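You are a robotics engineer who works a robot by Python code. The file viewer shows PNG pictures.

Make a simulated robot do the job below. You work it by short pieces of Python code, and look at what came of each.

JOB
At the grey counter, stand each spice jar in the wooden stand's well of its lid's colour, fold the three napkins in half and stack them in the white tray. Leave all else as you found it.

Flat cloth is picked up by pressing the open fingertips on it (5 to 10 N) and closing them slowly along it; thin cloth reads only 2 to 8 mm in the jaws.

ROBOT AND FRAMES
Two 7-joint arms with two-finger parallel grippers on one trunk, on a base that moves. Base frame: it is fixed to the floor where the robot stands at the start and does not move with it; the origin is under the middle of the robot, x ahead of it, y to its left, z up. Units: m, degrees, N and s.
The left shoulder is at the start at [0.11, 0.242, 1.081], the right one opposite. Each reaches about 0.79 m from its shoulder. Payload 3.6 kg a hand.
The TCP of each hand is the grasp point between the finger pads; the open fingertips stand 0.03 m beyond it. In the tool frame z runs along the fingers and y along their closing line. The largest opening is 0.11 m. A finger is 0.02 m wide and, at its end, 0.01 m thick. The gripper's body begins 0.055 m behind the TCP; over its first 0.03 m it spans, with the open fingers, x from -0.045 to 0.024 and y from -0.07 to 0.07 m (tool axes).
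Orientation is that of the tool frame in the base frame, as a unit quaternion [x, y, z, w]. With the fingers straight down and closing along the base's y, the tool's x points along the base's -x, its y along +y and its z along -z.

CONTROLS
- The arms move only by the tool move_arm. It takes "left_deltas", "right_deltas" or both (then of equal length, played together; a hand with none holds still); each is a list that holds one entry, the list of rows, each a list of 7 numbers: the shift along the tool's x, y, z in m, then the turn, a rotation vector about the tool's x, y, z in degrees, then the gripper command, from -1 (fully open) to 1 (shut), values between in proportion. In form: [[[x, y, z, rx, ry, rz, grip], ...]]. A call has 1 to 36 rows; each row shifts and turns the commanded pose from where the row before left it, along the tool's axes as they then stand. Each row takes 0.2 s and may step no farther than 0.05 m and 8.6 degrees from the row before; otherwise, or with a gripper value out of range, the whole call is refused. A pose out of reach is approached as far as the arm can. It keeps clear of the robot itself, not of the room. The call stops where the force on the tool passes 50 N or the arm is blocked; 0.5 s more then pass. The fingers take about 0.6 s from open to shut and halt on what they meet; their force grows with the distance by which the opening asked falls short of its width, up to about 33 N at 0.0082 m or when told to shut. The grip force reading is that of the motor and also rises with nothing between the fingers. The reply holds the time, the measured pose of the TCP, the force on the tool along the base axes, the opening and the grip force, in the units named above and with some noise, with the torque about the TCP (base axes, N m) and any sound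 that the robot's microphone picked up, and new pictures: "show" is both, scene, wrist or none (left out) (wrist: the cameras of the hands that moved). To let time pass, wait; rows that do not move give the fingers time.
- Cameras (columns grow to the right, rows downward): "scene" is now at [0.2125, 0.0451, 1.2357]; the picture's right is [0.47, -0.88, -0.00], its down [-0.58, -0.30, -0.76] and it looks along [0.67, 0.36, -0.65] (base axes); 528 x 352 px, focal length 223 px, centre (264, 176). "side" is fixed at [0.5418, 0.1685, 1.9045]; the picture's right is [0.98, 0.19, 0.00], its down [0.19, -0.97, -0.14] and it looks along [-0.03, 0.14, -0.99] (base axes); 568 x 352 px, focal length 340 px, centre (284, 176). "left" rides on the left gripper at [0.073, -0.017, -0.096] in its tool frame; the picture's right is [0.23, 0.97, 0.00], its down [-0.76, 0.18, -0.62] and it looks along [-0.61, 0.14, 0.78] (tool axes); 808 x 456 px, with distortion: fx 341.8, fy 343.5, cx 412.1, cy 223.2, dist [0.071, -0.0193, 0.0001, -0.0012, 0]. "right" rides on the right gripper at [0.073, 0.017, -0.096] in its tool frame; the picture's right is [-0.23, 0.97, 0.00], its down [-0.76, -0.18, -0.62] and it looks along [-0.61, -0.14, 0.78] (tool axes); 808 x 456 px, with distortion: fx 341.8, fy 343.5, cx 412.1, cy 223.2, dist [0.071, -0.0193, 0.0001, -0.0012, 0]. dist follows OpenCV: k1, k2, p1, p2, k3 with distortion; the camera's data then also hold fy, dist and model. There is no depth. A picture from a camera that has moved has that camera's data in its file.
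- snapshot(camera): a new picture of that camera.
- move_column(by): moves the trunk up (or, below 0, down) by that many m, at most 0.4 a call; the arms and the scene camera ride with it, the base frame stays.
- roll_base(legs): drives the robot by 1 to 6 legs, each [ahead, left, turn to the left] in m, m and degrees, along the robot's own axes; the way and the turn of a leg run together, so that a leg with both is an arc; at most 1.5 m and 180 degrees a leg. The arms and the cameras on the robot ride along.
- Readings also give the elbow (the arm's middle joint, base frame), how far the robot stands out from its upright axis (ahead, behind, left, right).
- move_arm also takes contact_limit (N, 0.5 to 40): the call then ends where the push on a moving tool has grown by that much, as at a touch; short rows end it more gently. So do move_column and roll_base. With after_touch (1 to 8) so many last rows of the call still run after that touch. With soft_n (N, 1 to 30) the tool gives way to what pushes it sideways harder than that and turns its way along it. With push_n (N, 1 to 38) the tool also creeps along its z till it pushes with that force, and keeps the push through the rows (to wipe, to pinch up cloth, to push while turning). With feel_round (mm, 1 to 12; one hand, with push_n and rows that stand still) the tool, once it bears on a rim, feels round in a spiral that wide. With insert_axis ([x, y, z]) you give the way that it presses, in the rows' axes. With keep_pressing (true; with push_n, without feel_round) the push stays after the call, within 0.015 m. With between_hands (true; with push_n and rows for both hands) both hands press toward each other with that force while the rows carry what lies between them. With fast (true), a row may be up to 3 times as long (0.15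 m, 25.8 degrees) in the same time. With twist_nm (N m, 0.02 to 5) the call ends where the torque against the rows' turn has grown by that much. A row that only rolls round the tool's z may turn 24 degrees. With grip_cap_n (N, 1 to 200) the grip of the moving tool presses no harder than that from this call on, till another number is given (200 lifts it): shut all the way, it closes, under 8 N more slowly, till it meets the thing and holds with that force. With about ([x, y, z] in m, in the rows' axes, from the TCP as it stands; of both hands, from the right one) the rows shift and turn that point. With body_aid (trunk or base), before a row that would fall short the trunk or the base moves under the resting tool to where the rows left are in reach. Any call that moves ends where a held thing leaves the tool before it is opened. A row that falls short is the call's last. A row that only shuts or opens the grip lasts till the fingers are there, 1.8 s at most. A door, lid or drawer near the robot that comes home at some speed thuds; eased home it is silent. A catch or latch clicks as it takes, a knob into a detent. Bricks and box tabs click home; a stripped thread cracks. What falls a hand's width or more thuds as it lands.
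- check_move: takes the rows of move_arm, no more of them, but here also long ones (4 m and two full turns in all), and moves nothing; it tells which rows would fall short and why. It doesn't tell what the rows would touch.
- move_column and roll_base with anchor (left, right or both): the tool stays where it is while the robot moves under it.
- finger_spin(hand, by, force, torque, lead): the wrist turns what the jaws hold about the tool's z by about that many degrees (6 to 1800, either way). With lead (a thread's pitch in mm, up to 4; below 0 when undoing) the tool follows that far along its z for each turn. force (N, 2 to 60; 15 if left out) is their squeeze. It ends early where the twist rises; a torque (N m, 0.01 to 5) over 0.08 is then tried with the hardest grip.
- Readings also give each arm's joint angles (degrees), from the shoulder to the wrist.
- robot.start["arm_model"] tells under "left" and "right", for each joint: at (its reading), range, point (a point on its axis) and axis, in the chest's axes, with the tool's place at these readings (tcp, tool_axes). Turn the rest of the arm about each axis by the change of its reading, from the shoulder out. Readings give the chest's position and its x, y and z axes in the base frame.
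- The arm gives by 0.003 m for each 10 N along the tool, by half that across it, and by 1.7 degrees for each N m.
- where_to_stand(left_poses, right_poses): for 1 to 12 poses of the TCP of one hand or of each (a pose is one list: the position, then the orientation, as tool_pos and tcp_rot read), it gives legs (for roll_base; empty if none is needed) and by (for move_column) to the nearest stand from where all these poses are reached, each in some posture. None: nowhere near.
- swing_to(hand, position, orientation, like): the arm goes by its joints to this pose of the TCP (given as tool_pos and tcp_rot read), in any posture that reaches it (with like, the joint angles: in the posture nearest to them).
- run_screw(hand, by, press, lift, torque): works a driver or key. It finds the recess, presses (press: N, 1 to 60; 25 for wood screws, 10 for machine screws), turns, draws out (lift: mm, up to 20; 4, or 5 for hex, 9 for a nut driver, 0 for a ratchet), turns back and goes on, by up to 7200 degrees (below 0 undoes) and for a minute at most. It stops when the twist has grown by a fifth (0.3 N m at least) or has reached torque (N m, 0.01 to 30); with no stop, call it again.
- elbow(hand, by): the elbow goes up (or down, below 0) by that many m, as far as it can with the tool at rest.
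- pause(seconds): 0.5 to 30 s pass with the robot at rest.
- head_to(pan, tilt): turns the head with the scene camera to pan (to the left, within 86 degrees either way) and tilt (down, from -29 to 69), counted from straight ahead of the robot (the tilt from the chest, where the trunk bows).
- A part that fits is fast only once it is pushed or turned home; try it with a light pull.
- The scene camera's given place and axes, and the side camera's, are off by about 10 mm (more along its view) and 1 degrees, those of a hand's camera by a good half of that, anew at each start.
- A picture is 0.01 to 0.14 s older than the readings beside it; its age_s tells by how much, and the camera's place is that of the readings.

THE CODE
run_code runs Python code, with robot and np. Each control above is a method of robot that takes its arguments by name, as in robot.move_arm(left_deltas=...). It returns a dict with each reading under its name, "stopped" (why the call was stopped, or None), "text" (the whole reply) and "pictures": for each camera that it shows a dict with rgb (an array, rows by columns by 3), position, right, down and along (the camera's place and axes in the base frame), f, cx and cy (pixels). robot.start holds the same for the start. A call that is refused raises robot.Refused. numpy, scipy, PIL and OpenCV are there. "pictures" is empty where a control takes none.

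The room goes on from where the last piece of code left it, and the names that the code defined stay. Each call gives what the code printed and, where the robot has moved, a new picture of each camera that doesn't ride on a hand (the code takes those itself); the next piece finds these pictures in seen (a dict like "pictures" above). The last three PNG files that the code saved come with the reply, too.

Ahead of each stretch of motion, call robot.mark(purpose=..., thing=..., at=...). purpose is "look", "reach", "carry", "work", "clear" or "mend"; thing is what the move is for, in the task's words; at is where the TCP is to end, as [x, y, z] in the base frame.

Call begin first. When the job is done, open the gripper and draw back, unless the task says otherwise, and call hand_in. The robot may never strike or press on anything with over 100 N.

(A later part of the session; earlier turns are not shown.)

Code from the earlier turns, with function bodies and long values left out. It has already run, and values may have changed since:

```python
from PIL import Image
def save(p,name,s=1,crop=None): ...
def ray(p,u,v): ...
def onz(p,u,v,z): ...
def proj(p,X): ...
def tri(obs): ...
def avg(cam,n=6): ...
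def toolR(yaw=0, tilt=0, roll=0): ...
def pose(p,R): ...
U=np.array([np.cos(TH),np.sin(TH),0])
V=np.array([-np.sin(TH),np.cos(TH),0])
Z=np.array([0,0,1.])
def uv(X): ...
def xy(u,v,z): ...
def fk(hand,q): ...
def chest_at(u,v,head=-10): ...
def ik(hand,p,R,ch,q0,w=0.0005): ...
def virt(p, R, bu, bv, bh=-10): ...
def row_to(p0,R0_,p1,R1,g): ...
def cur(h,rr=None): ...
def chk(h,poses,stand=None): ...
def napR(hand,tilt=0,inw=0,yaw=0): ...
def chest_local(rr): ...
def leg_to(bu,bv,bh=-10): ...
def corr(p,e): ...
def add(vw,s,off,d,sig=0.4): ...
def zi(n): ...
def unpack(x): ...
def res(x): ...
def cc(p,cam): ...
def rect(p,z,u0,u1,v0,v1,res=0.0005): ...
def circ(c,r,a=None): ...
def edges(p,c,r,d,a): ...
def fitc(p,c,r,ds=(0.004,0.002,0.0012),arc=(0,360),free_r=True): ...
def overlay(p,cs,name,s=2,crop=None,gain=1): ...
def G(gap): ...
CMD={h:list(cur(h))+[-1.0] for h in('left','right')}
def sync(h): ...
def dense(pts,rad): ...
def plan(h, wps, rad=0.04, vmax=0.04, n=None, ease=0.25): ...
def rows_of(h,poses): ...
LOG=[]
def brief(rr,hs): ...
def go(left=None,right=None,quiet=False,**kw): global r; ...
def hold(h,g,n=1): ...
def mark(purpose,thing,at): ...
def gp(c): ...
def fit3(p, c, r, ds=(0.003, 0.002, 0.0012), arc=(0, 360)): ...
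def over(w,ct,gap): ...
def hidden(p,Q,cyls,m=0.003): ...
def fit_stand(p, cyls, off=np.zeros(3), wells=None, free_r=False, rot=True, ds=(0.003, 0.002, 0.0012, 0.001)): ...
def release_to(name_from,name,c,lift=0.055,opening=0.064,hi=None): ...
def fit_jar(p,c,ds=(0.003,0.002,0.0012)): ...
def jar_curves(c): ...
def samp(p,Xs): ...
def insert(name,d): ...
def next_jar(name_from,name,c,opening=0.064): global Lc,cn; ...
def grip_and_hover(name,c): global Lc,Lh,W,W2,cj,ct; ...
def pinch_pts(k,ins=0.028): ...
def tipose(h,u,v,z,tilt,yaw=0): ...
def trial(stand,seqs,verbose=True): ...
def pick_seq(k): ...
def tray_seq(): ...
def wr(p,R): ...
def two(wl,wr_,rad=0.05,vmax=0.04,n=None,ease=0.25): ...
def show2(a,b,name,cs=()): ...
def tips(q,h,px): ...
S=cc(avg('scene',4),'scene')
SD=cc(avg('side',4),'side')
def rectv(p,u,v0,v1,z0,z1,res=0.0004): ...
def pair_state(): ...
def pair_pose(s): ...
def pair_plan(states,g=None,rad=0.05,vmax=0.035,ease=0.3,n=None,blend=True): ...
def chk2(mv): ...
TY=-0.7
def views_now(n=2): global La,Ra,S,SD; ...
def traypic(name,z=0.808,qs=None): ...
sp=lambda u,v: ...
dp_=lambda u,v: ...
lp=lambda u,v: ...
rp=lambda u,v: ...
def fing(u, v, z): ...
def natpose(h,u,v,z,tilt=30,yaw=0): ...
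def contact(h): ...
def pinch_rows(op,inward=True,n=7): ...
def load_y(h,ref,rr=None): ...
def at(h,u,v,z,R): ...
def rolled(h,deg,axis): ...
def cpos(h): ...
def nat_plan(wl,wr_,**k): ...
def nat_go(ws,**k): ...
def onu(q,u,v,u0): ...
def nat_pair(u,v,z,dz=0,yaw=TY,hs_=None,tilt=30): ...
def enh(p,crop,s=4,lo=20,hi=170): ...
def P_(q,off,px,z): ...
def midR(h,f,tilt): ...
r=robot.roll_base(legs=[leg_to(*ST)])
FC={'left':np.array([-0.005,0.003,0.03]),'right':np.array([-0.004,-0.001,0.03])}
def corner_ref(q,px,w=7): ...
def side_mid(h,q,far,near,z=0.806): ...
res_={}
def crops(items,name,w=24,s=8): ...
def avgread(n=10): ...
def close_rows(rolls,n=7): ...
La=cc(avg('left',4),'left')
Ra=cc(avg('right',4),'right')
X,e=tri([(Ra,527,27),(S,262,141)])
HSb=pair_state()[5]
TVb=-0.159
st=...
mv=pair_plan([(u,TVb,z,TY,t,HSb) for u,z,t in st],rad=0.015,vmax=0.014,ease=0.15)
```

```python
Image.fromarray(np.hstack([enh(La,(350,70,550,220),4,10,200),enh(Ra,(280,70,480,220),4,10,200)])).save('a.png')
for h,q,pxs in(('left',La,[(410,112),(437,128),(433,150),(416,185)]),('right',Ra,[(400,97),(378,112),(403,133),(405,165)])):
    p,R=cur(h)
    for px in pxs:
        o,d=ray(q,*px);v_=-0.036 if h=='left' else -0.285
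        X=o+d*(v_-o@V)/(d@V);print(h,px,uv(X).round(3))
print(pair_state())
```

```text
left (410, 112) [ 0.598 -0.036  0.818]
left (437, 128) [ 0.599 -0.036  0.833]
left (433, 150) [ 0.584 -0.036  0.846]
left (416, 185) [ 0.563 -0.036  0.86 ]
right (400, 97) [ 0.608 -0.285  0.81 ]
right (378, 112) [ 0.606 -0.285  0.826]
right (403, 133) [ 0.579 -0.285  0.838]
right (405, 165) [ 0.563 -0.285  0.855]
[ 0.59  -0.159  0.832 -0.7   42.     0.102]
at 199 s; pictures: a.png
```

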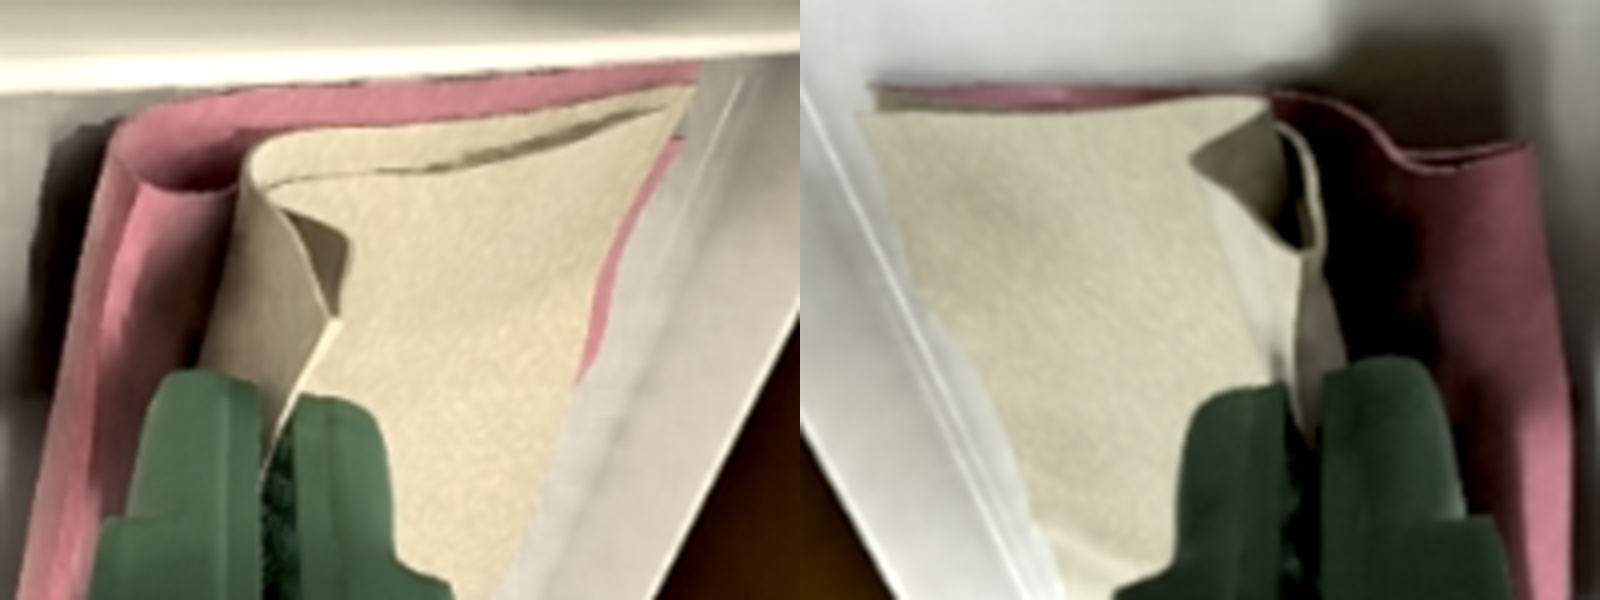

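```python
mark('clear','beige napkin',tipose('left',0.54,TVb+HSb,0.915,25)[0])
mv=pair_plan([(0.583,TVb,0.829,TY,43,HSb)],n=2)
for h in mv:
    p,R,g=mv[h][-1]
    mv[h]+= [(p+0.0005*Z,R,G(0.010)),(p+0.002*Z-0.001*U,R,G(0.02)),(p+0.003*Z-0.002*U,R,G(0.02))]
C0={h:list(CMD[h]) for h in CMD}
for h in CMD: CMD[h]=list(mv[h][-1])
m2=pair_plan([(0.560,TVb,0.856,TY,41,HSb),(0.535,TVb,0.915,TY,25,HSb)],rad=0.02,vmax=0.025)
for h in CMD: CMD[h]=C0[h];mv[h]+=m2[h]
print(len(mv['left']),chk2(mv))
go(**mv)
views_now(4)
show2(La,Ra,'a.png')
traypic('b.png',0.815)
```

```text
12 every row is in reach
t 202.3 stopped: None
  left uvz [ 0.5228 -0.0568  0.9417] err [-0.0008  0.0001 -0.0005] 0.5 F [-0.1, 0.1, 0.1] gap 0.0197 gf 0.1 elb [0.406 0.222 1.04 ] q [68, -6, -68, 83, 78, -133, 38]
  right uvz [ 0.5209 -0.2606  0.9418] err [-0.0002  0.0002 -0.0004] 0.2 F [0.2, 0.2, 0.2] gap 0.0197 gf 0.0 elb [ 0.194 -0.398  1.048] q [54, 49, -45, 109, 84, -102, -24]
  ! left joints allow a turn about the tool's z of: [210.0, -150.0]
  ! right joints allow a turn about the tool's z of: [200.0, -150.0]
at 202 s; pictures: scene, side, a.png, b.png
```

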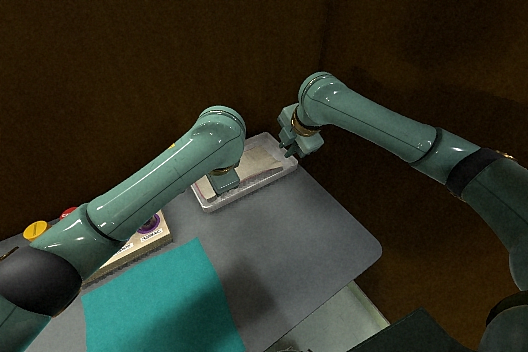

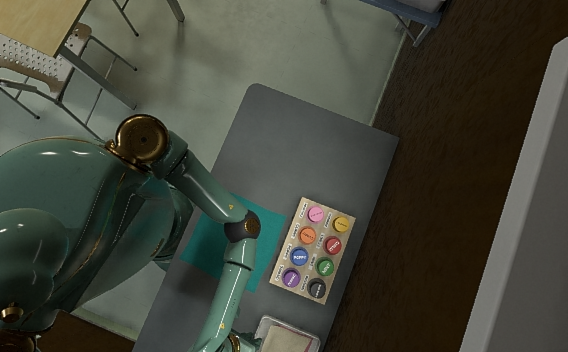

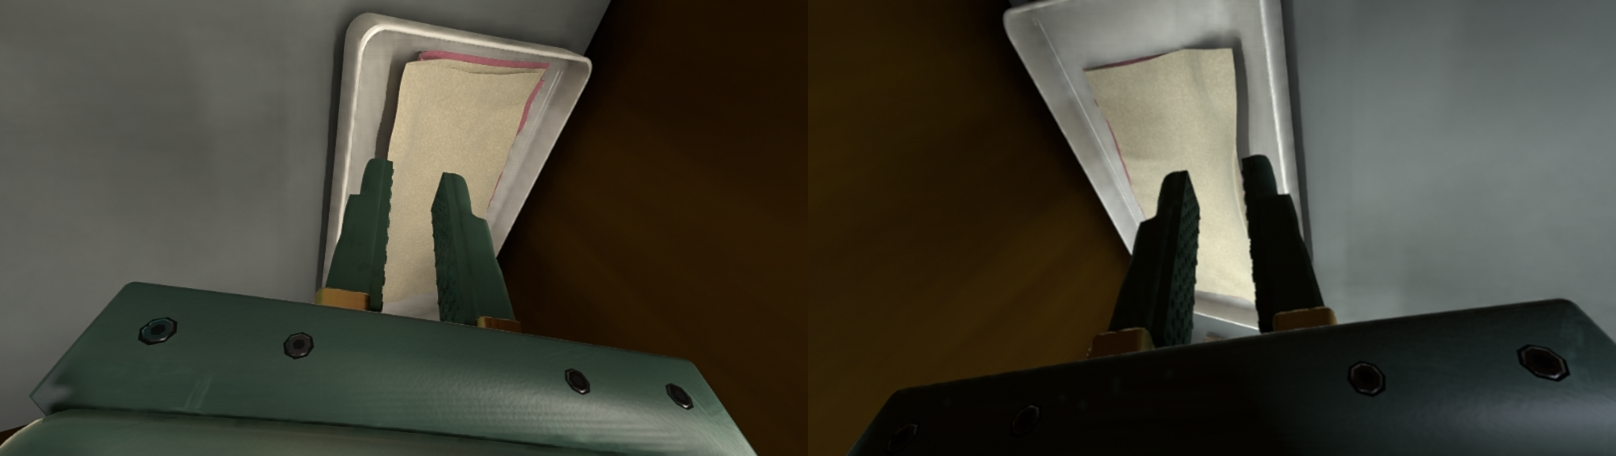

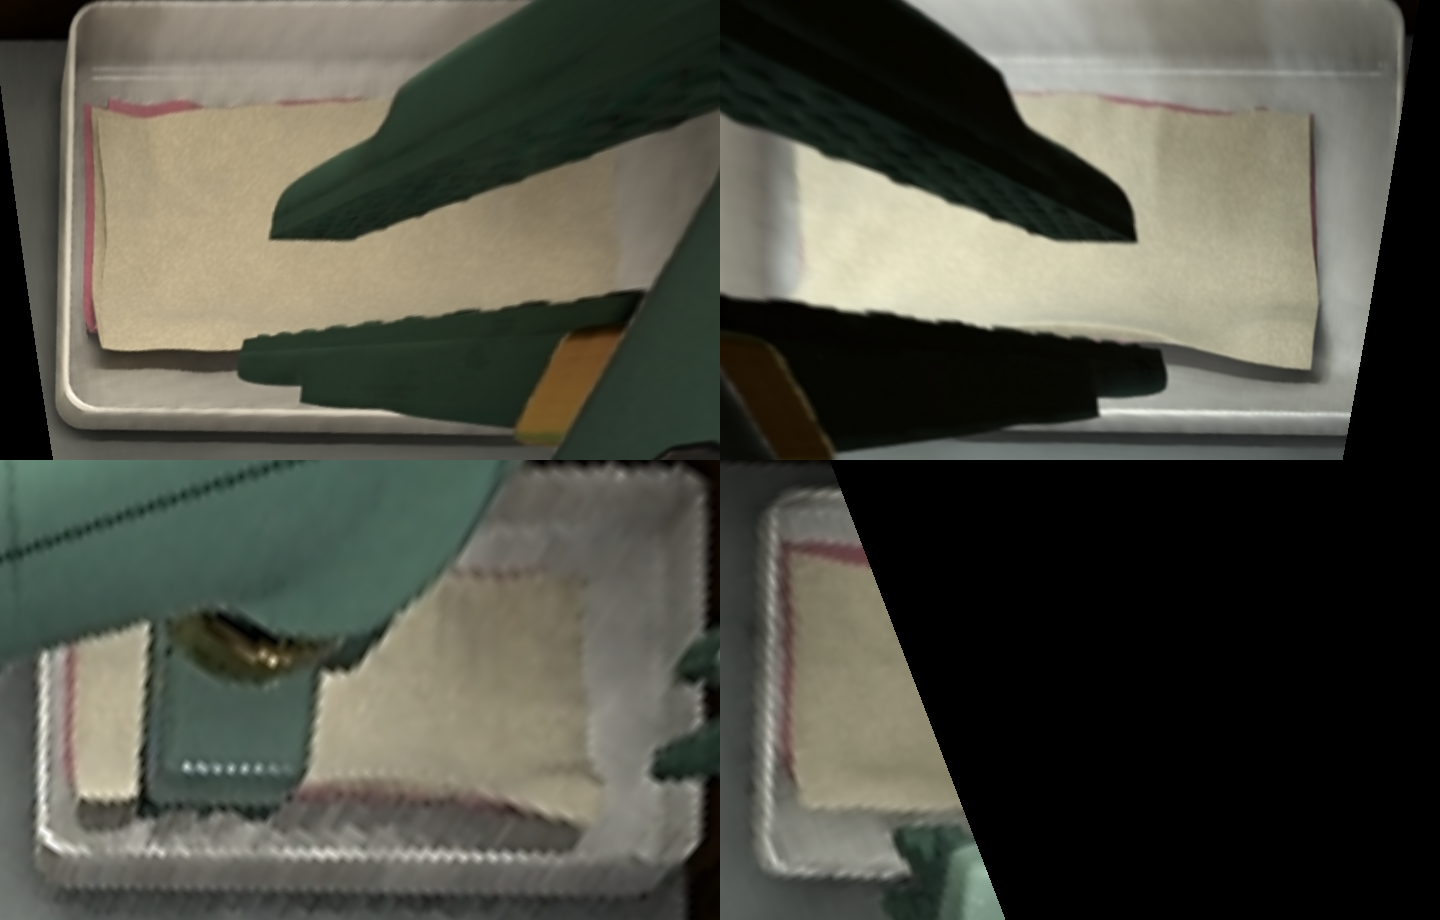

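```python
for h in CMD: sync(h)
pp,yw=pinch_pts('teal');print({h:uv(pp[h]) for h in pp},yw)
off={'left':(-0.0075,-0.003),'right':(-0.0035,-0.005)}
W_={}
for h in pp:
    u_,v_=uv(pp[h])[:2]+off[h];v0=uv(CMD[h][0])[1]
    p0,R0=tipose(h,0.43,v0+0.07,0.925,10,yw);p1,R1=tipose(h,u_+0.005,v_-0.01,0.895,0,yw);p2,R2=tipose(h,u_,v_,0.83,0,yw)
    W_[h]=[(p0,R0,None),(p1,R1,None),(p2,R2,None)]
mv=two(W_['left'],W_['right'],rad=0.05,vmax=0.04)
for h in mv: mv[h]=[(p,R,G(min(0.04,0.02+0.005*max(0,i-2)))) for i,(p,R,g) in enumerate(mv[h])]
print(len(mv['left']),chk2(mv))
ch=chest_at(0.0374,0.0976,-20.2)
for h in pp:
    q=np.array(r[h+'_joint angles'])
    for p,R,g in mv[h][::3]+[mv[h][-1]]:
        q,e,ea,pts=ik(h,p,R,ch,q);print(h,uv(p).round(3),q.round(0),round(e,4),uv(pts[3]).round(3))
print(robot.start['arm_model']['left'] if False else [j['range'] for j in robot.start['arm_model']['left']['joints']] if 'joints' in robot.start['arm_model']['left'] else robot.start['arm_model']['left'].keys())
```

```text
{'left': array([0.3722, 0.2718, 0.8042]), 'right': array([0.3662, 0.0709, 0.8042])} -1.7132039309207652
15 every row is in reach
left [ 0.516 -0.052  0.943] [  68.   -5.  -67.   85.   80. -135.   39.] 0.0 [0.404 0.225 1.039]
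left [ 0.452 -0.005  0.951] [  75.    5.  -76.  102.  106. -137.   57.] 0.0 [0.432 0.275 1.069]
left [0.408 0.088 0.946] [  75.   22.  -77.  122.  116. -134.   62.] 0.0 [0.436 0.366 1.072]
left [0.385 0.191 0.933] [  67.   42.  -72.  137.  116. -131.   55.] 0.0 [0.396 0.474 1.064]
left [0.367 0.264 0.885] [  52.   58.  -67.  141.  102. -119.   35.] 0.0 [0.326 0.55  1.058]
left [0.365 0.269 0.86 ] [  47.   59.  -67.  139.   95. -115.   31.] 0.0 [0.314 0.554 1.048]
right [ 0.514 -0.256  0.943] [  55.   49.  -46.  109.   85. -104.  -22.] 0.0 [ 0.193 -0.397  1.049]
right [ 0.451 -0.208  0.951] [  62.   51.  -56.  120.  101. -117.   -2.] 0.0 [ 0.201 -0.404  1.071]
right [ 0.407 -0.115  0.945] [  72.   41.  -70.  125.  111. -124.   23.] 0.0 [ 0.257 -0.369  1.079]
right [ 0.383 -0.012  0.933] [  76.   23.  -80.  121.  114. -125.   39.] 0.0 [ 0.317 -0.292  1.077]
right [0.365 0.061 0.885] [  70.   10.  -85.  112.  107. -123.   43.] 0.0 [ 0.328 -0.224  1.041]
right [0.363 0.066 0.86 ] [  66.   10.  -86.  110.  102. -122.   40.] 0.0 [ 0.318 -0.219  1.022]
dict_keys(['at', 'range', 'point', 'axis', 'slides', 'tcp', 'tool_axes'])
at 202 s; pictures: scene, side
```

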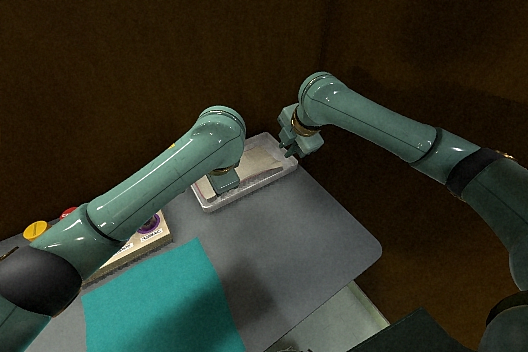

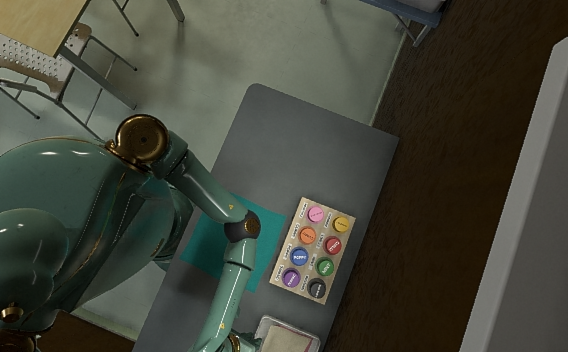

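```python
mark('reach','teal napkin',mv['left'][-1][0]-0.027*Z)
go(**mv)
views_now(4)
show2(La,Ra,'a.png')
ims=[rect(q,0.807,0.2,0.53,0.0,0.34,0.0005) for q in (La,Ra)]
Image.fromarray(np.hstack(ims)).save('b.png')
```

```text
t 205.6 stopped: None
  left uvz [0.3632 0.2689 0.8587] err [-0.0014  0.     -0.0013] 0.3 F [0.1, 0.3, 0.0] gap 0.0399 gf 0.1 elb [0.303 0.552 1.031] q [40, 57, -60, 140, 95, -119, 32]
  right uvz [0.3625 0.0664 0.8596] err [-0.0002  0.0005 -0.0004] 0.1 F [0.7, -0.3, 0.7] gap 0.0405 gf 0.1 elb [ 0.315 -0.217  1.011] q [64, 10, -84, 110, 102, -126, 42]
  ! left joints allow a turn about the tool's z of: [210.0, -140.0]
  ! right joints allow a turn about the tool's z of: [130.0, -220.0]
at 206 s; pictures: scene, side, a.png, b.png
```

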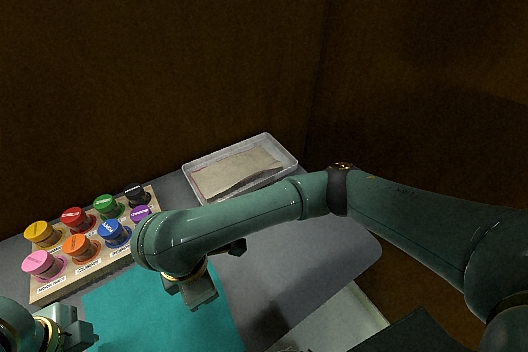

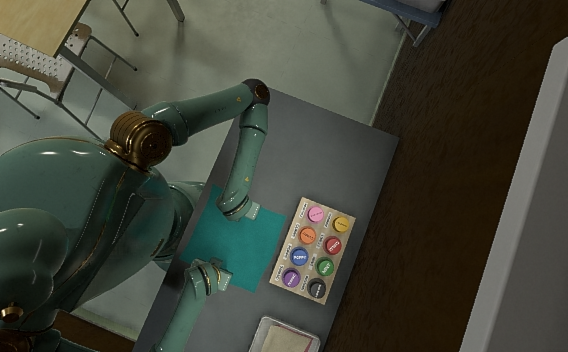

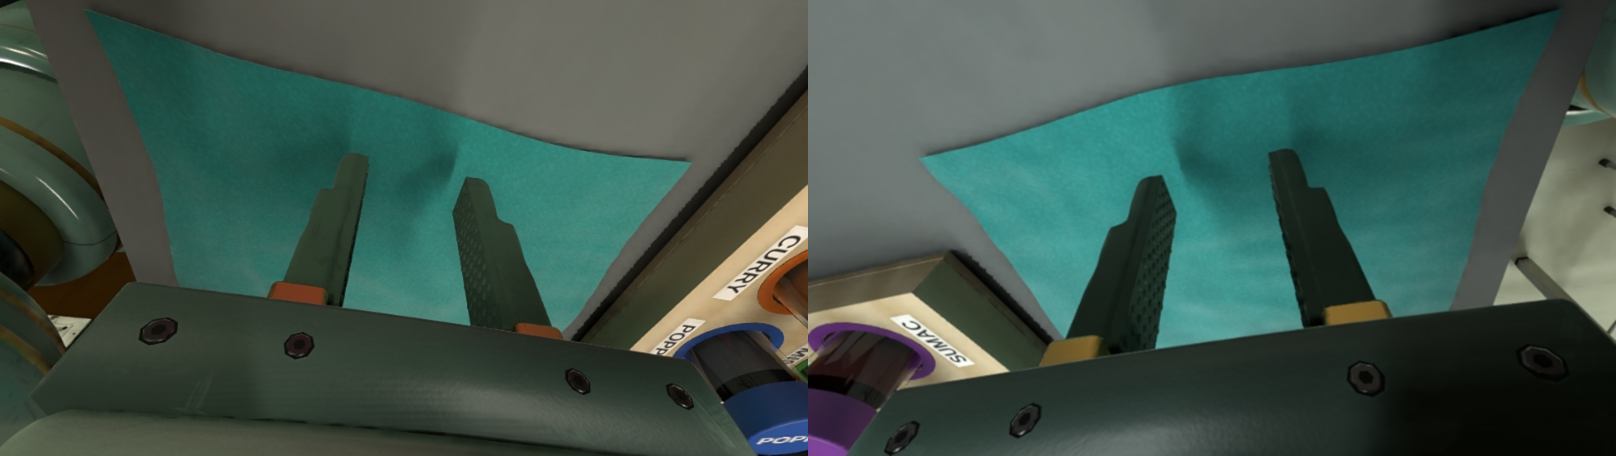

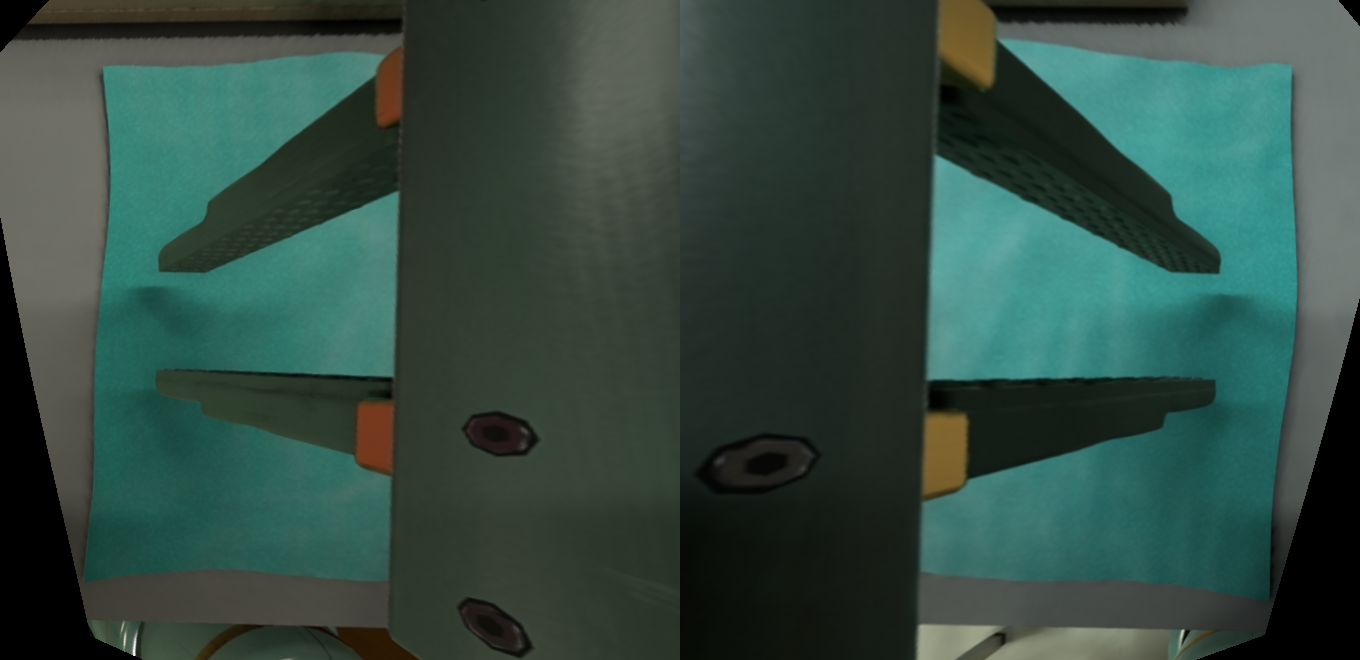

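```python
FC['left'][1]=0.0035
cl=[(691,162),(84,10)];cr=[(112,157),(752,10)]
res_['left']=side_mid('left',La,*cl,0.807)
res_['right']=side_mid('right',Ra,*cr,0.807)
crops([(La,cl[0]),(La,cl[1]),(Ra,cr[0]),(Ra,cr[1])],'a.png')
Image.fromarray(np.hstack([rect(S,0.815,0.52,0.75,-0.35,0.01,0.0005),rect(SD,0.815,0.52,0.75,-0.35,0.01,0.0005)])).save('b.png')
```

```text
left far [0.4962 0.289  0.807 ] near [0.239  0.2981 0.807 ] len 0.2574 mid [0.3676 0.2936 0.807 ] finger [0.3666 0.2636 0.8287] edge yaw -2.03
right far [0.4966 0.0339 0.807 ] near [0.2304 0.0457 0.807 ] len 0.2665 mid [0.3635 0.0398 0.807 ] finger [0.3636 0.0703 0.8296] edge yaw -2.54
at 206 s; pictures: a.png, b.png
```

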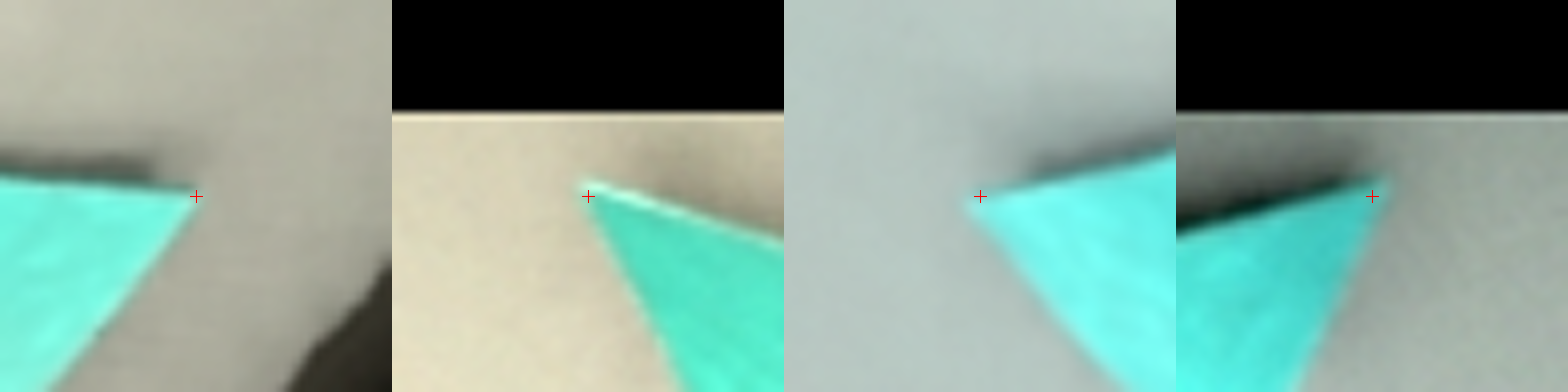

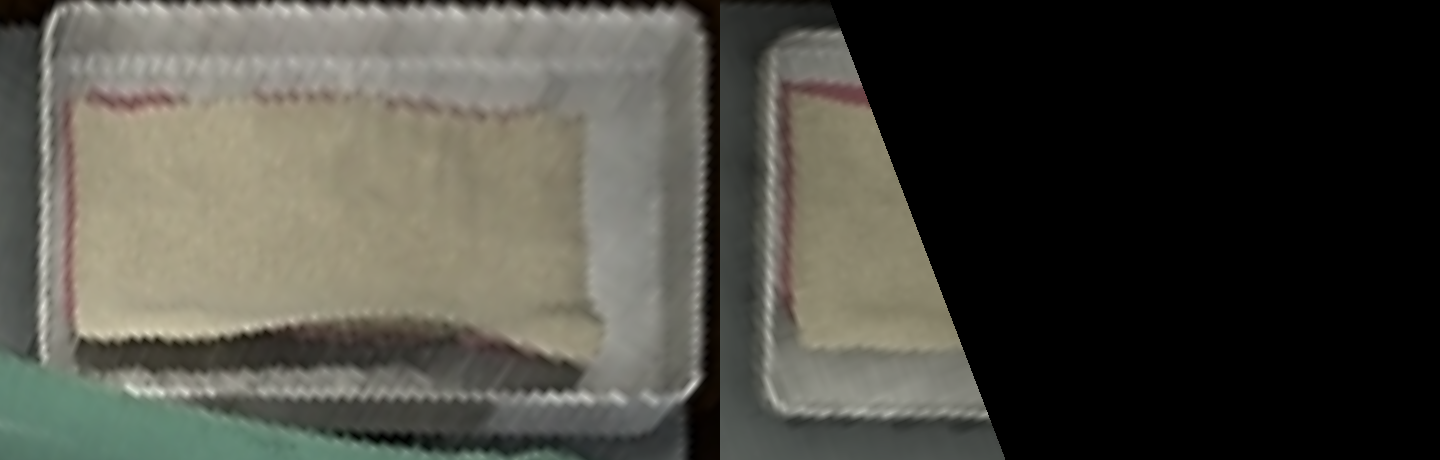

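```python
tg={}
for h,zz,du,ro in(('left',0.839,0.0005,0.3),('right',0.8365,0.0,0.1)):
    p,R,g=rolled(h,ro,V);tg[h]=[(p+du*U+(zz-p[2])*Z,R,None)]
mv=two(tg['left'],tg['right'],n=4)
for h in mv: mv[h].append(mv[h][-1])
go(**mv);ref=r
mark('work','teal napkin (pinch its midline)',CMD['left'][0]-0.006*Z)
mv={h:[(CMD[h][0]-0.001*Z,CMD[h][1],CMD[h][2])]*7 for h in CMD}
go(**mv,push_n=7)
for h in CMD: print(h,np.round(load_y(h,ref),4),r[h+'_wrist_torque'],ref[h+'_wrist_torque'],LOG[-3][h+'_wrist_torque'],'y·U',(cur(h)[1][:,1]@U).round(2),'roll',np.degrees(np.arcsin(cur(h)[1][2,1])).round(2))
```

```text
t 206.8 stopped: None
  left uvz [0.3646 0.2688 0.8381] err [-0.0008 -0.     -0.0009] 0.1 F [0.0, 0.1, 0.0] gap 0.0399 gf 0.2 elb [0.296 0.55  1.022] q [37, 56, -61, 137, 90, -117, 28]
  right uvz [0.3624 0.0662 0.8362] err [-0.0003  0.0004 -0.0003] 0.1 F [0.2, 0.0, 0.3] gap 0.0405 gf 0.0 elb [ 0.304 -0.215  0.996] q [60, 10, -84, 108, 97, -124, 38]
  ! left joints allow a turn about the tool's z of: [200.0, -140.0]
  ! right joints allow a turn about the tool's z of: [130.0, -210.0]
t 208.4 stopped: None
  left uvz [0.3642 0.2683 0.8318] err [-0.0011 -0.0005 -0.0062] 0.1 F [-0.3, 1.1, 7.5] gap 0.0399 gf 0.1 elb [0.294 0.549 1.019] q [36, 56, -61, 136, 89, -116, 27]
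  right uvz [0.3626 0.0657 0.8303] err [-0.0001 -0.0002 -0.0052] 0.3 F [0.4, -2.0, 7.6] gap 0.0403 gf 0.1 elb [ 0.302 -0.215  0.993] q [60, 10, -84, 107, 95, -123, 37]
  ! left joints allow a turn about the tool's z of: [200.0, -140.0]
  ! right joints allow a turn about the tool's z of: [130.0, -210.0]
left [-0.0086  7.5002] [-0.01, 0.09, 0.0] [-0.02, 0.01, 0.01] [-0.03, 0.01, 0.0] y·U 1.0 roll -0.23
right [0.0062 7.2995] [-0.1, 0.09, 0.0] [0.01, 0.04, 0.02] [0.04, 0.12, 0.01] y·U -1.0 roll -0.11
at 208 s; pictures: scene, side
```

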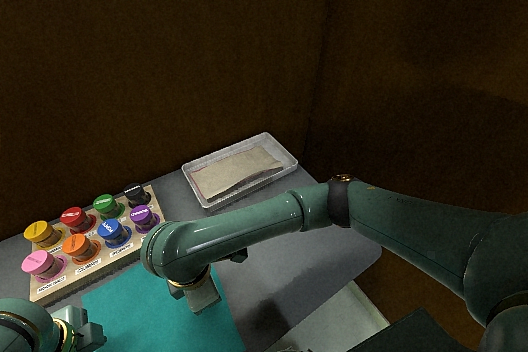

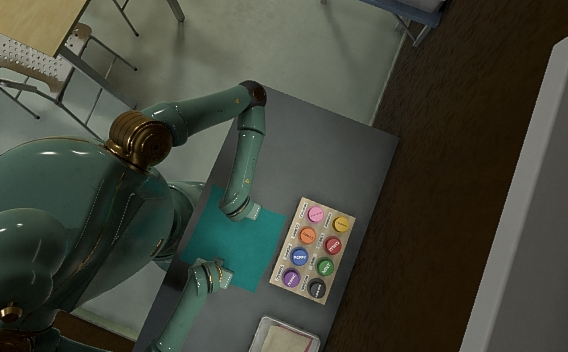

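```python
La0=cc(avg('left',3),'left');Ra0=cc(avg('right',3),'right')
go(**close_rows({'left':0.17,'right':0.07}),push_n=7)
for h in CMD: print(h,np.round(load_y(h,ref),4))
La=cc(avg('left',4),'left');Ra=cc(avg('right',4),'right')
show2(La,Ra,'a.png')
ims=[np.hstack([rect(q,0.807,0.2,0.53,0.22,0.32,0.0005) for q in (La0,La)]+[rect(q,0.807,0.2,0.53,0.01,0.11,0.0005) for q in (Ra0,Ra)])]
Image.fromarray(np.clip(ims[0]*1.5,0,255).astype(np.uint8)).save('b.png')
```

```text
t 212.2 stopped: None
  left uvz [0.3649 0.267  0.832 ] err [0.0005 0.0011 0.0002] 0.2 F [0.4, 2.5, 6.8] gap 0.0 gf 25.9 elb [0.295 0.548 1.018] q [36, 56, -61, 136, 89, -116, 27]
  right uvz [0.3633 0.0677 0.8304] err [ 0.0006 -0.0004  0.0001] 0.4 F [-0.8, -3.7, 7.7] gap 0.0019 gf 32.9 elb [ 0.303 -0.213  0.994] q [60, 9, -84, 107, 96, -123, 37]
  ! left joints allow a turn about the tool's z of: [200.0, -140.0]
  ! right joints allow a turn about the tool's z of: [130.0, -210.0]
left [-0.0012  6.8002]
right [0.0036 7.4004]
at 212 s; pictures: scene, side, a.png, b.png
```

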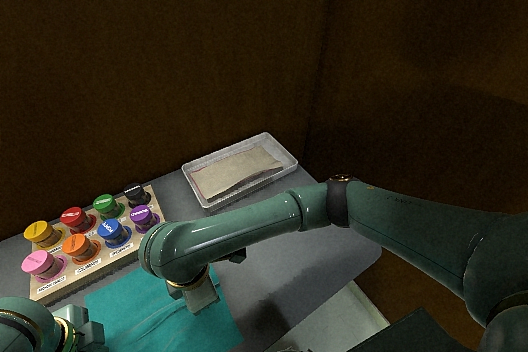

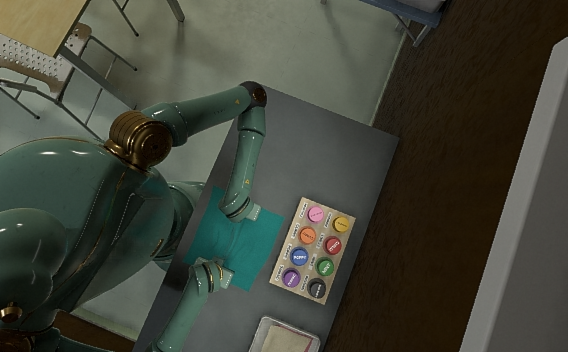

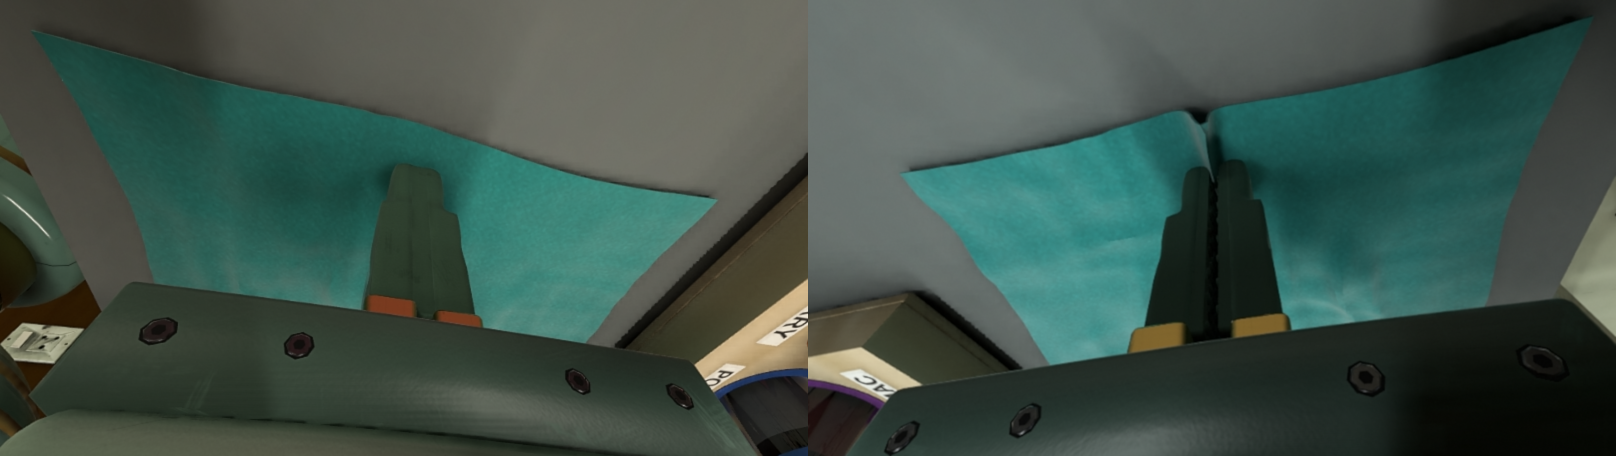

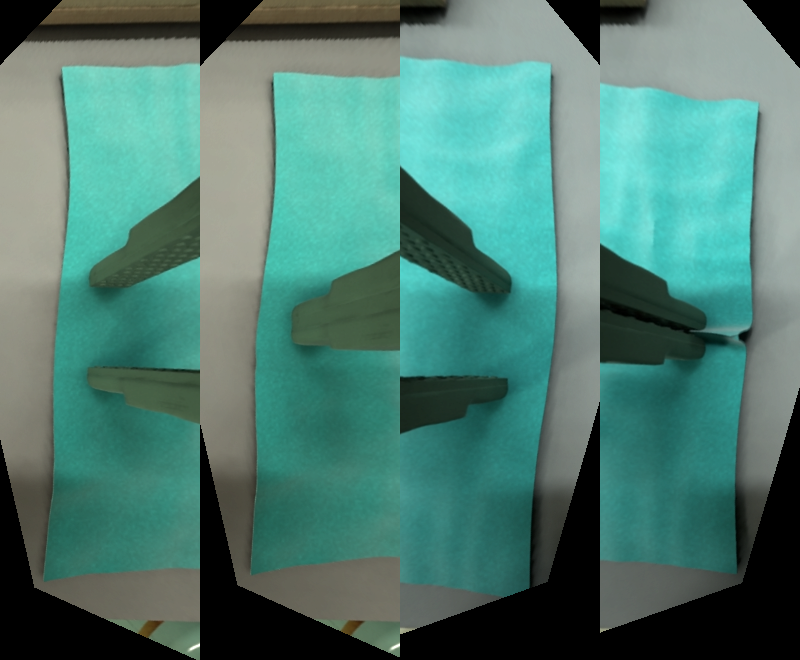

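```python
CMD['right'][2]=1.0
mark('mend','teal napkin (pinch again)',CMD['left'][0])
p,R,g=CMD['left']
OP2=0.048
rows=[(p+0.005*Z,R,1.0),(p+0.009*Z,R,G(0.012)),(p+0.0095*Z+0.0005*V,R,G(0.03)),(p+0.009*Z+0.001*V,R,G(OP2)),(p+0.0075*Z+0.001*V,R,G(OP2)),(p+0.0075*Z+0.001*V,R,G(OP2))]
go(left=rows);refL=r
go(left=[(CMD['left'][0]-0.002*Z,R,G(OP2))]*6,push_n=8)
print(np.round(load_y('left',refL),4),r['left_wrist_torque'],refL['left_wrist_torque'])
La0=cc(avg('left',4),'left')
Image.fromarray(enh(La0,(0,0,808,330),2,10,150)).save('a.png')
```

```text
t 214.2 stopped: None
  left uvz [0.365  0.2671 0.8374] err [ 0.0001 -0.0009 -0.0021] 0.2 F [0.0, 0.2, -0.2] gap 0.0479 gf 0.1 elb [0.297 0.549 1.021] q [37, 56, -61, 137, 90, -116, 28]
  ! left joints allow a turn about the tool's z of: [200.0, -140.0]
t 215.7 stopped: None
  left uvz [0.3644 0.2672 0.8318] err [-0.0004 -0.0008 -0.0057] 0.3 F [-1.2, 1.6, 9.6] gap 0.0478 gf 0.1 elb [0.295 0.55  1.019] q [36, 56, -61, 136, 89, -115, 27]
  ! left joints allow a turn about the tool's z of: [200.0, -140.0]
[-0.0014  9.8003] [0.07, 0.03, 0.01] [-0.03, -0.01, 0.0]
at 216 s; pictures: scene, side, a.png
```

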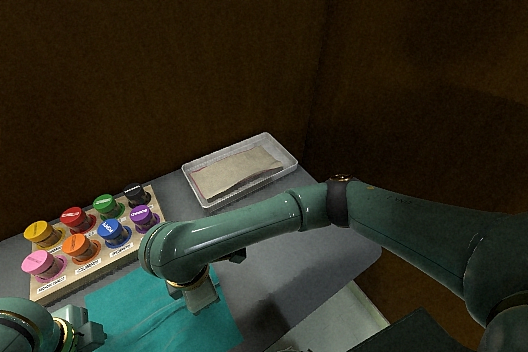

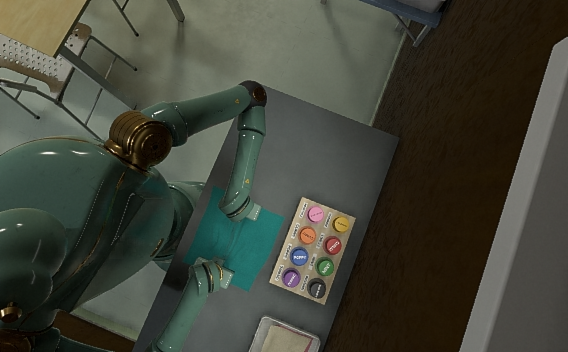

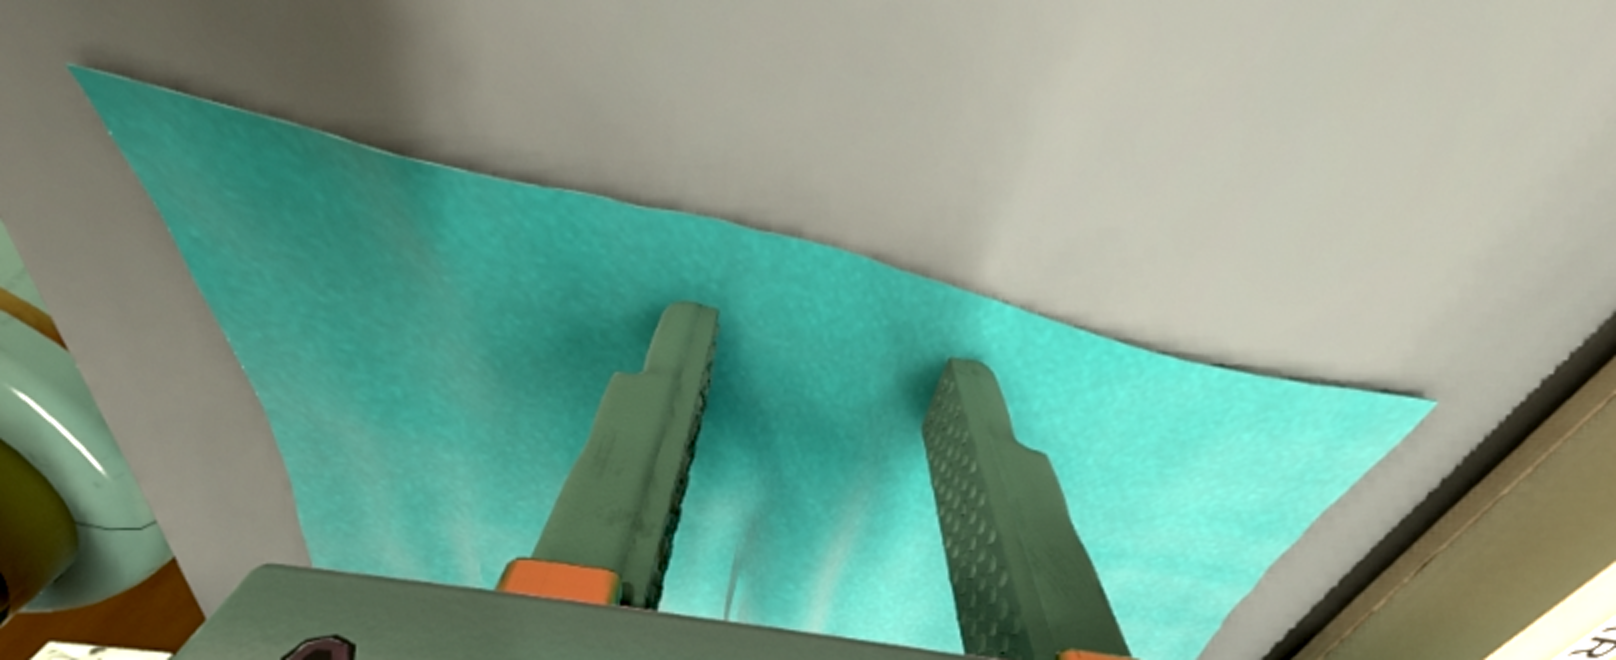

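```python
p,R,g=CMD['left'];n=9
ps=[(p-V*0.0002*i,R,G(OP2*(1-i/n))) for i in range(1,n+1)]
go(left=ps+[ps[-1]]*2,push_n=9)
La=cc(avg('left',4),'left');Ra=cc(avg('right',4),'right')
show2(La,Ra,'a.png')
ims=[np.hstack([rect(q,0.807,0.2,0.53,0.22,0.32,0.0005) for q in (La0,La)]+[rect(q,0.807,0.2,0.53,0.01,0.11,0.0005) for q in (Ra0,Ra)])]
Image.fromarray(np.clip(ims[0]*1.5,0,255).astype(np.uint8)).save('b.png')
```

```text
t 219.9 stopped: None
  left uvz [0.3651 0.2658 0.8317] err [ 0.0007  0.0004 -0.0001] 0.3 F [0.3, 3.8, 9.6] gap 0.0019 gf 32.7 elb [0.297 0.547 1.018] q [37, 55, -61, 136, 89, -116, 28]
  ! left joints allow a turn about the tool's z of: [200.0, -140.0]
at 220 s; pictures: scene, side, a.png, b.png
```

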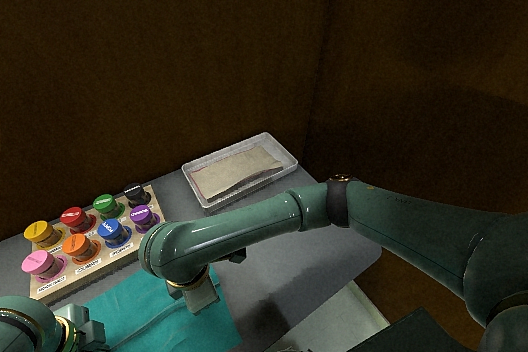

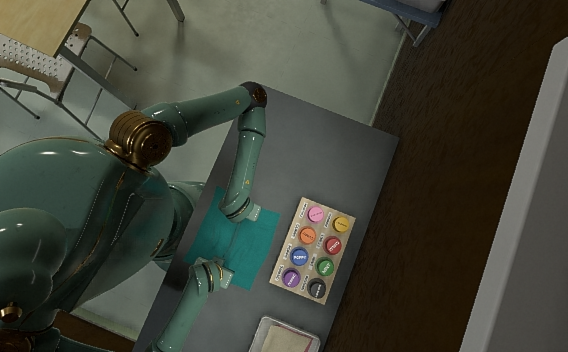

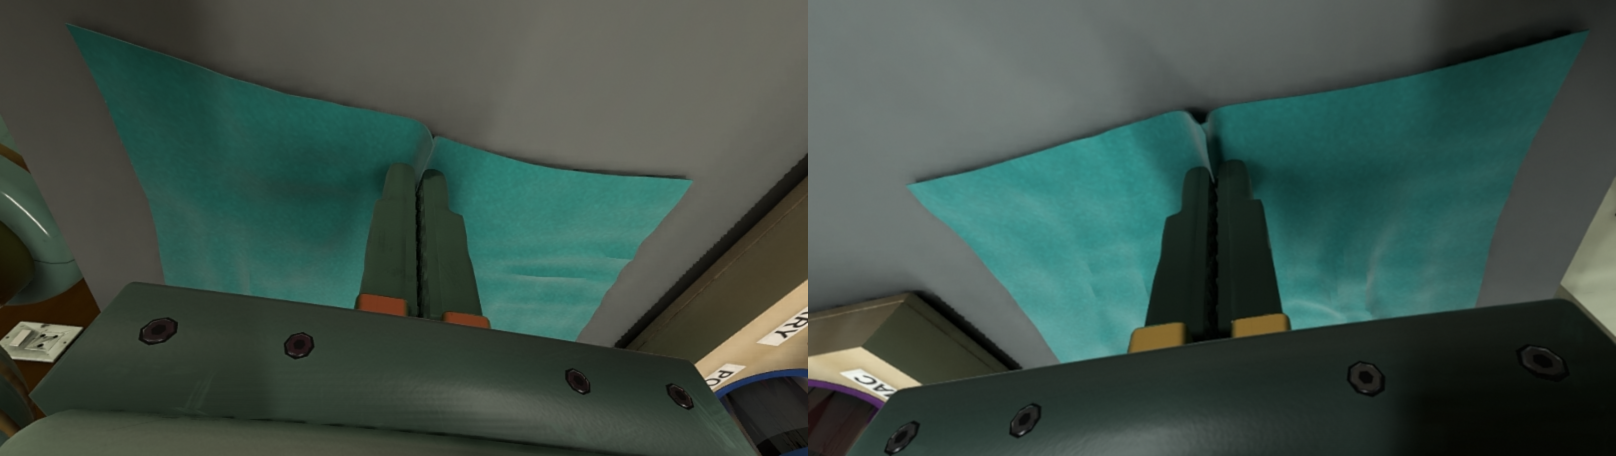

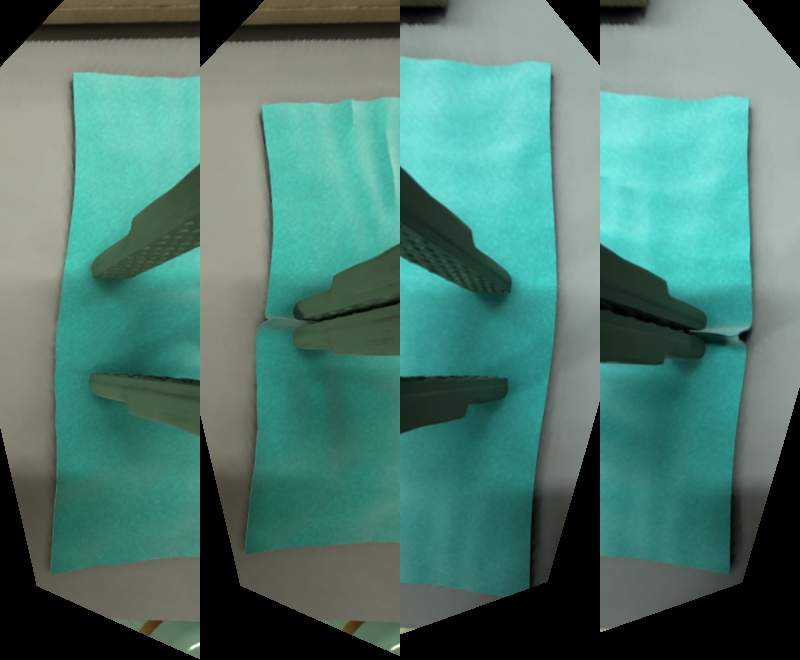

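```python
for h in CMD: CMD[h][2]=1.0
s0=pair_state();print(s0)
HSb=s0[5];TVb=-0.160
mv=pair_plan([(s0[0]+0.003,s0[1],0.905,s0[3],0,HSb),(0.385,0.12,0.955,-1,2,HSb),(0.43,-0.11,0.975,TY,10,HSb),(0.56,TVb,0.985,TY,24,HSb),(0.685,TVb,0.967,TY,38,HSb)],rad=0.07,vmax=0.032)
print(len(mv['left']),chk2(mv))
for h in CMD:
    q=np.array(r[h+'_joint angles'])
    for p,R,g in mv[h][::3]+[mv[h][-1]]:
        q,e,ea,pts=ik(h,p,R,ch,q);print(h,uv(p+0.03*R[:,2]).round(3),q.round(0),round(e,4),uv(pts[3]).round(3))
```

```text
[ 0.3641  0.1667  0.8011 -0.5123 -0.1858  0.0991]
30 every row is in reach
left [0.365 0.266 0.806] [  38.   56.  -61.  136.   90. -116.   28.] 0.0 [0.297 0.547 1.02 ]
left [0.366 0.266 0.84 ] [  44.   57.  -61.  140.   99. -121.   33.] 0.0 [0.311 0.549 1.037]
left [0.371 0.258 0.901] [  59.   57.  -64.  144.  116. -127.   44.] 0.0 [0.345 0.543 1.073]
left [0.39  0.198 0.954] [  78.   44.  -71.  139.  128. -131.   57.] 0.0 [0.41  0.479 1.109]
left [0.407 0.113 0.965] [  84.   27.  -76.  127.  127. -132.   64.] 0.0 [0.447 0.389 1.121]
left [0.427 0.028 0.972] [  87.   11.  -78.  111.  123. -134.   64.] 0.0 [0.454 0.305 1.128]
left [ 0.485 -0.031  0.979] [  86.    1.  -76.   93.  112. -135.   55.] 0.0 [0.444 0.251 1.125]
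left [ 0.566 -0.056  0.981] [  86.   -4.  -75.   78.   93. -125.   36.] 0.0 [0.437 0.227 1.126]
left [ 0.634 -0.061  0.975] [  87.   -6.  -77.   65.   78. -110.   21.] 0.0 [0.434 0.216 1.131]
left [ 0.675 -0.061  0.969] [ 88.  -7. -79.  57.  70. -99.  14.] 0.0 [0.431 0.207 1.133]
left [ 0.686 -0.061  0.967] [ 88.  -8. -80.  54.  68. -96.  11.] 0.0 [0.429 0.203 1.134]
right [0.363 0.068 0.805] [  61.    9.  -84.  107.   97. -123.   37.] 0.0 [ 0.302 -0.213  0.997]
right [0.364 0.067 0.838] [  66.    9.  -84.  109.  104. -125.   42.] 0.0 [ 0.319 -0.215  1.021]
right [0.369 0.06  0.9  ] [  77.   10.  -83.  114.  116. -127.   48.] 0.0 [ 0.344 -0.224  1.074]
right [ 0.387 -0.     0.953] [  84.   20.  -79.  120.  124. -128.   45.] 0.0 [ 0.336 -0.28   1.116]
right [ 0.404 -0.085  0.964] [  81.   35.  -72.  125.  124. -130.   34.] 0.0 [ 0.29  -0.35   1.114]
right [ 0.424 -0.17   0.971] [  75.   48.  -62.  125.  121. -129.   17.] 0.0 [ 0.233 -0.399  1.109]
right [ 0.483 -0.23   0.979] [  70.   51.  -53.  115.  110. -123.   -3.] 0.0 [ 0.215 -0.406  1.097]
right [ 0.563 -0.254  0.981] [  68.   45.  -48.  102.   94. -112.  -20.] 0.0 [ 0.236 -0.386  1.081]
right [ 0.632 -0.259  0.974] [ 68.  38. -47.  89.  80. -99. -33.] 0.0 [ 0.26  -0.361  1.071]
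right [ 0.672 -0.259  0.969] [ 69.  33. -47.  81.  72. -89. -40.] 0.0 [ 0.275 -0.343  1.067]
right [ 0.684 -0.259  0.967] [ 69.  32. -47.  78.  70. -86. -43.] 0.0 [ 0.28  -0.338  1.067]
at 220 s; pictures: scene, side
```

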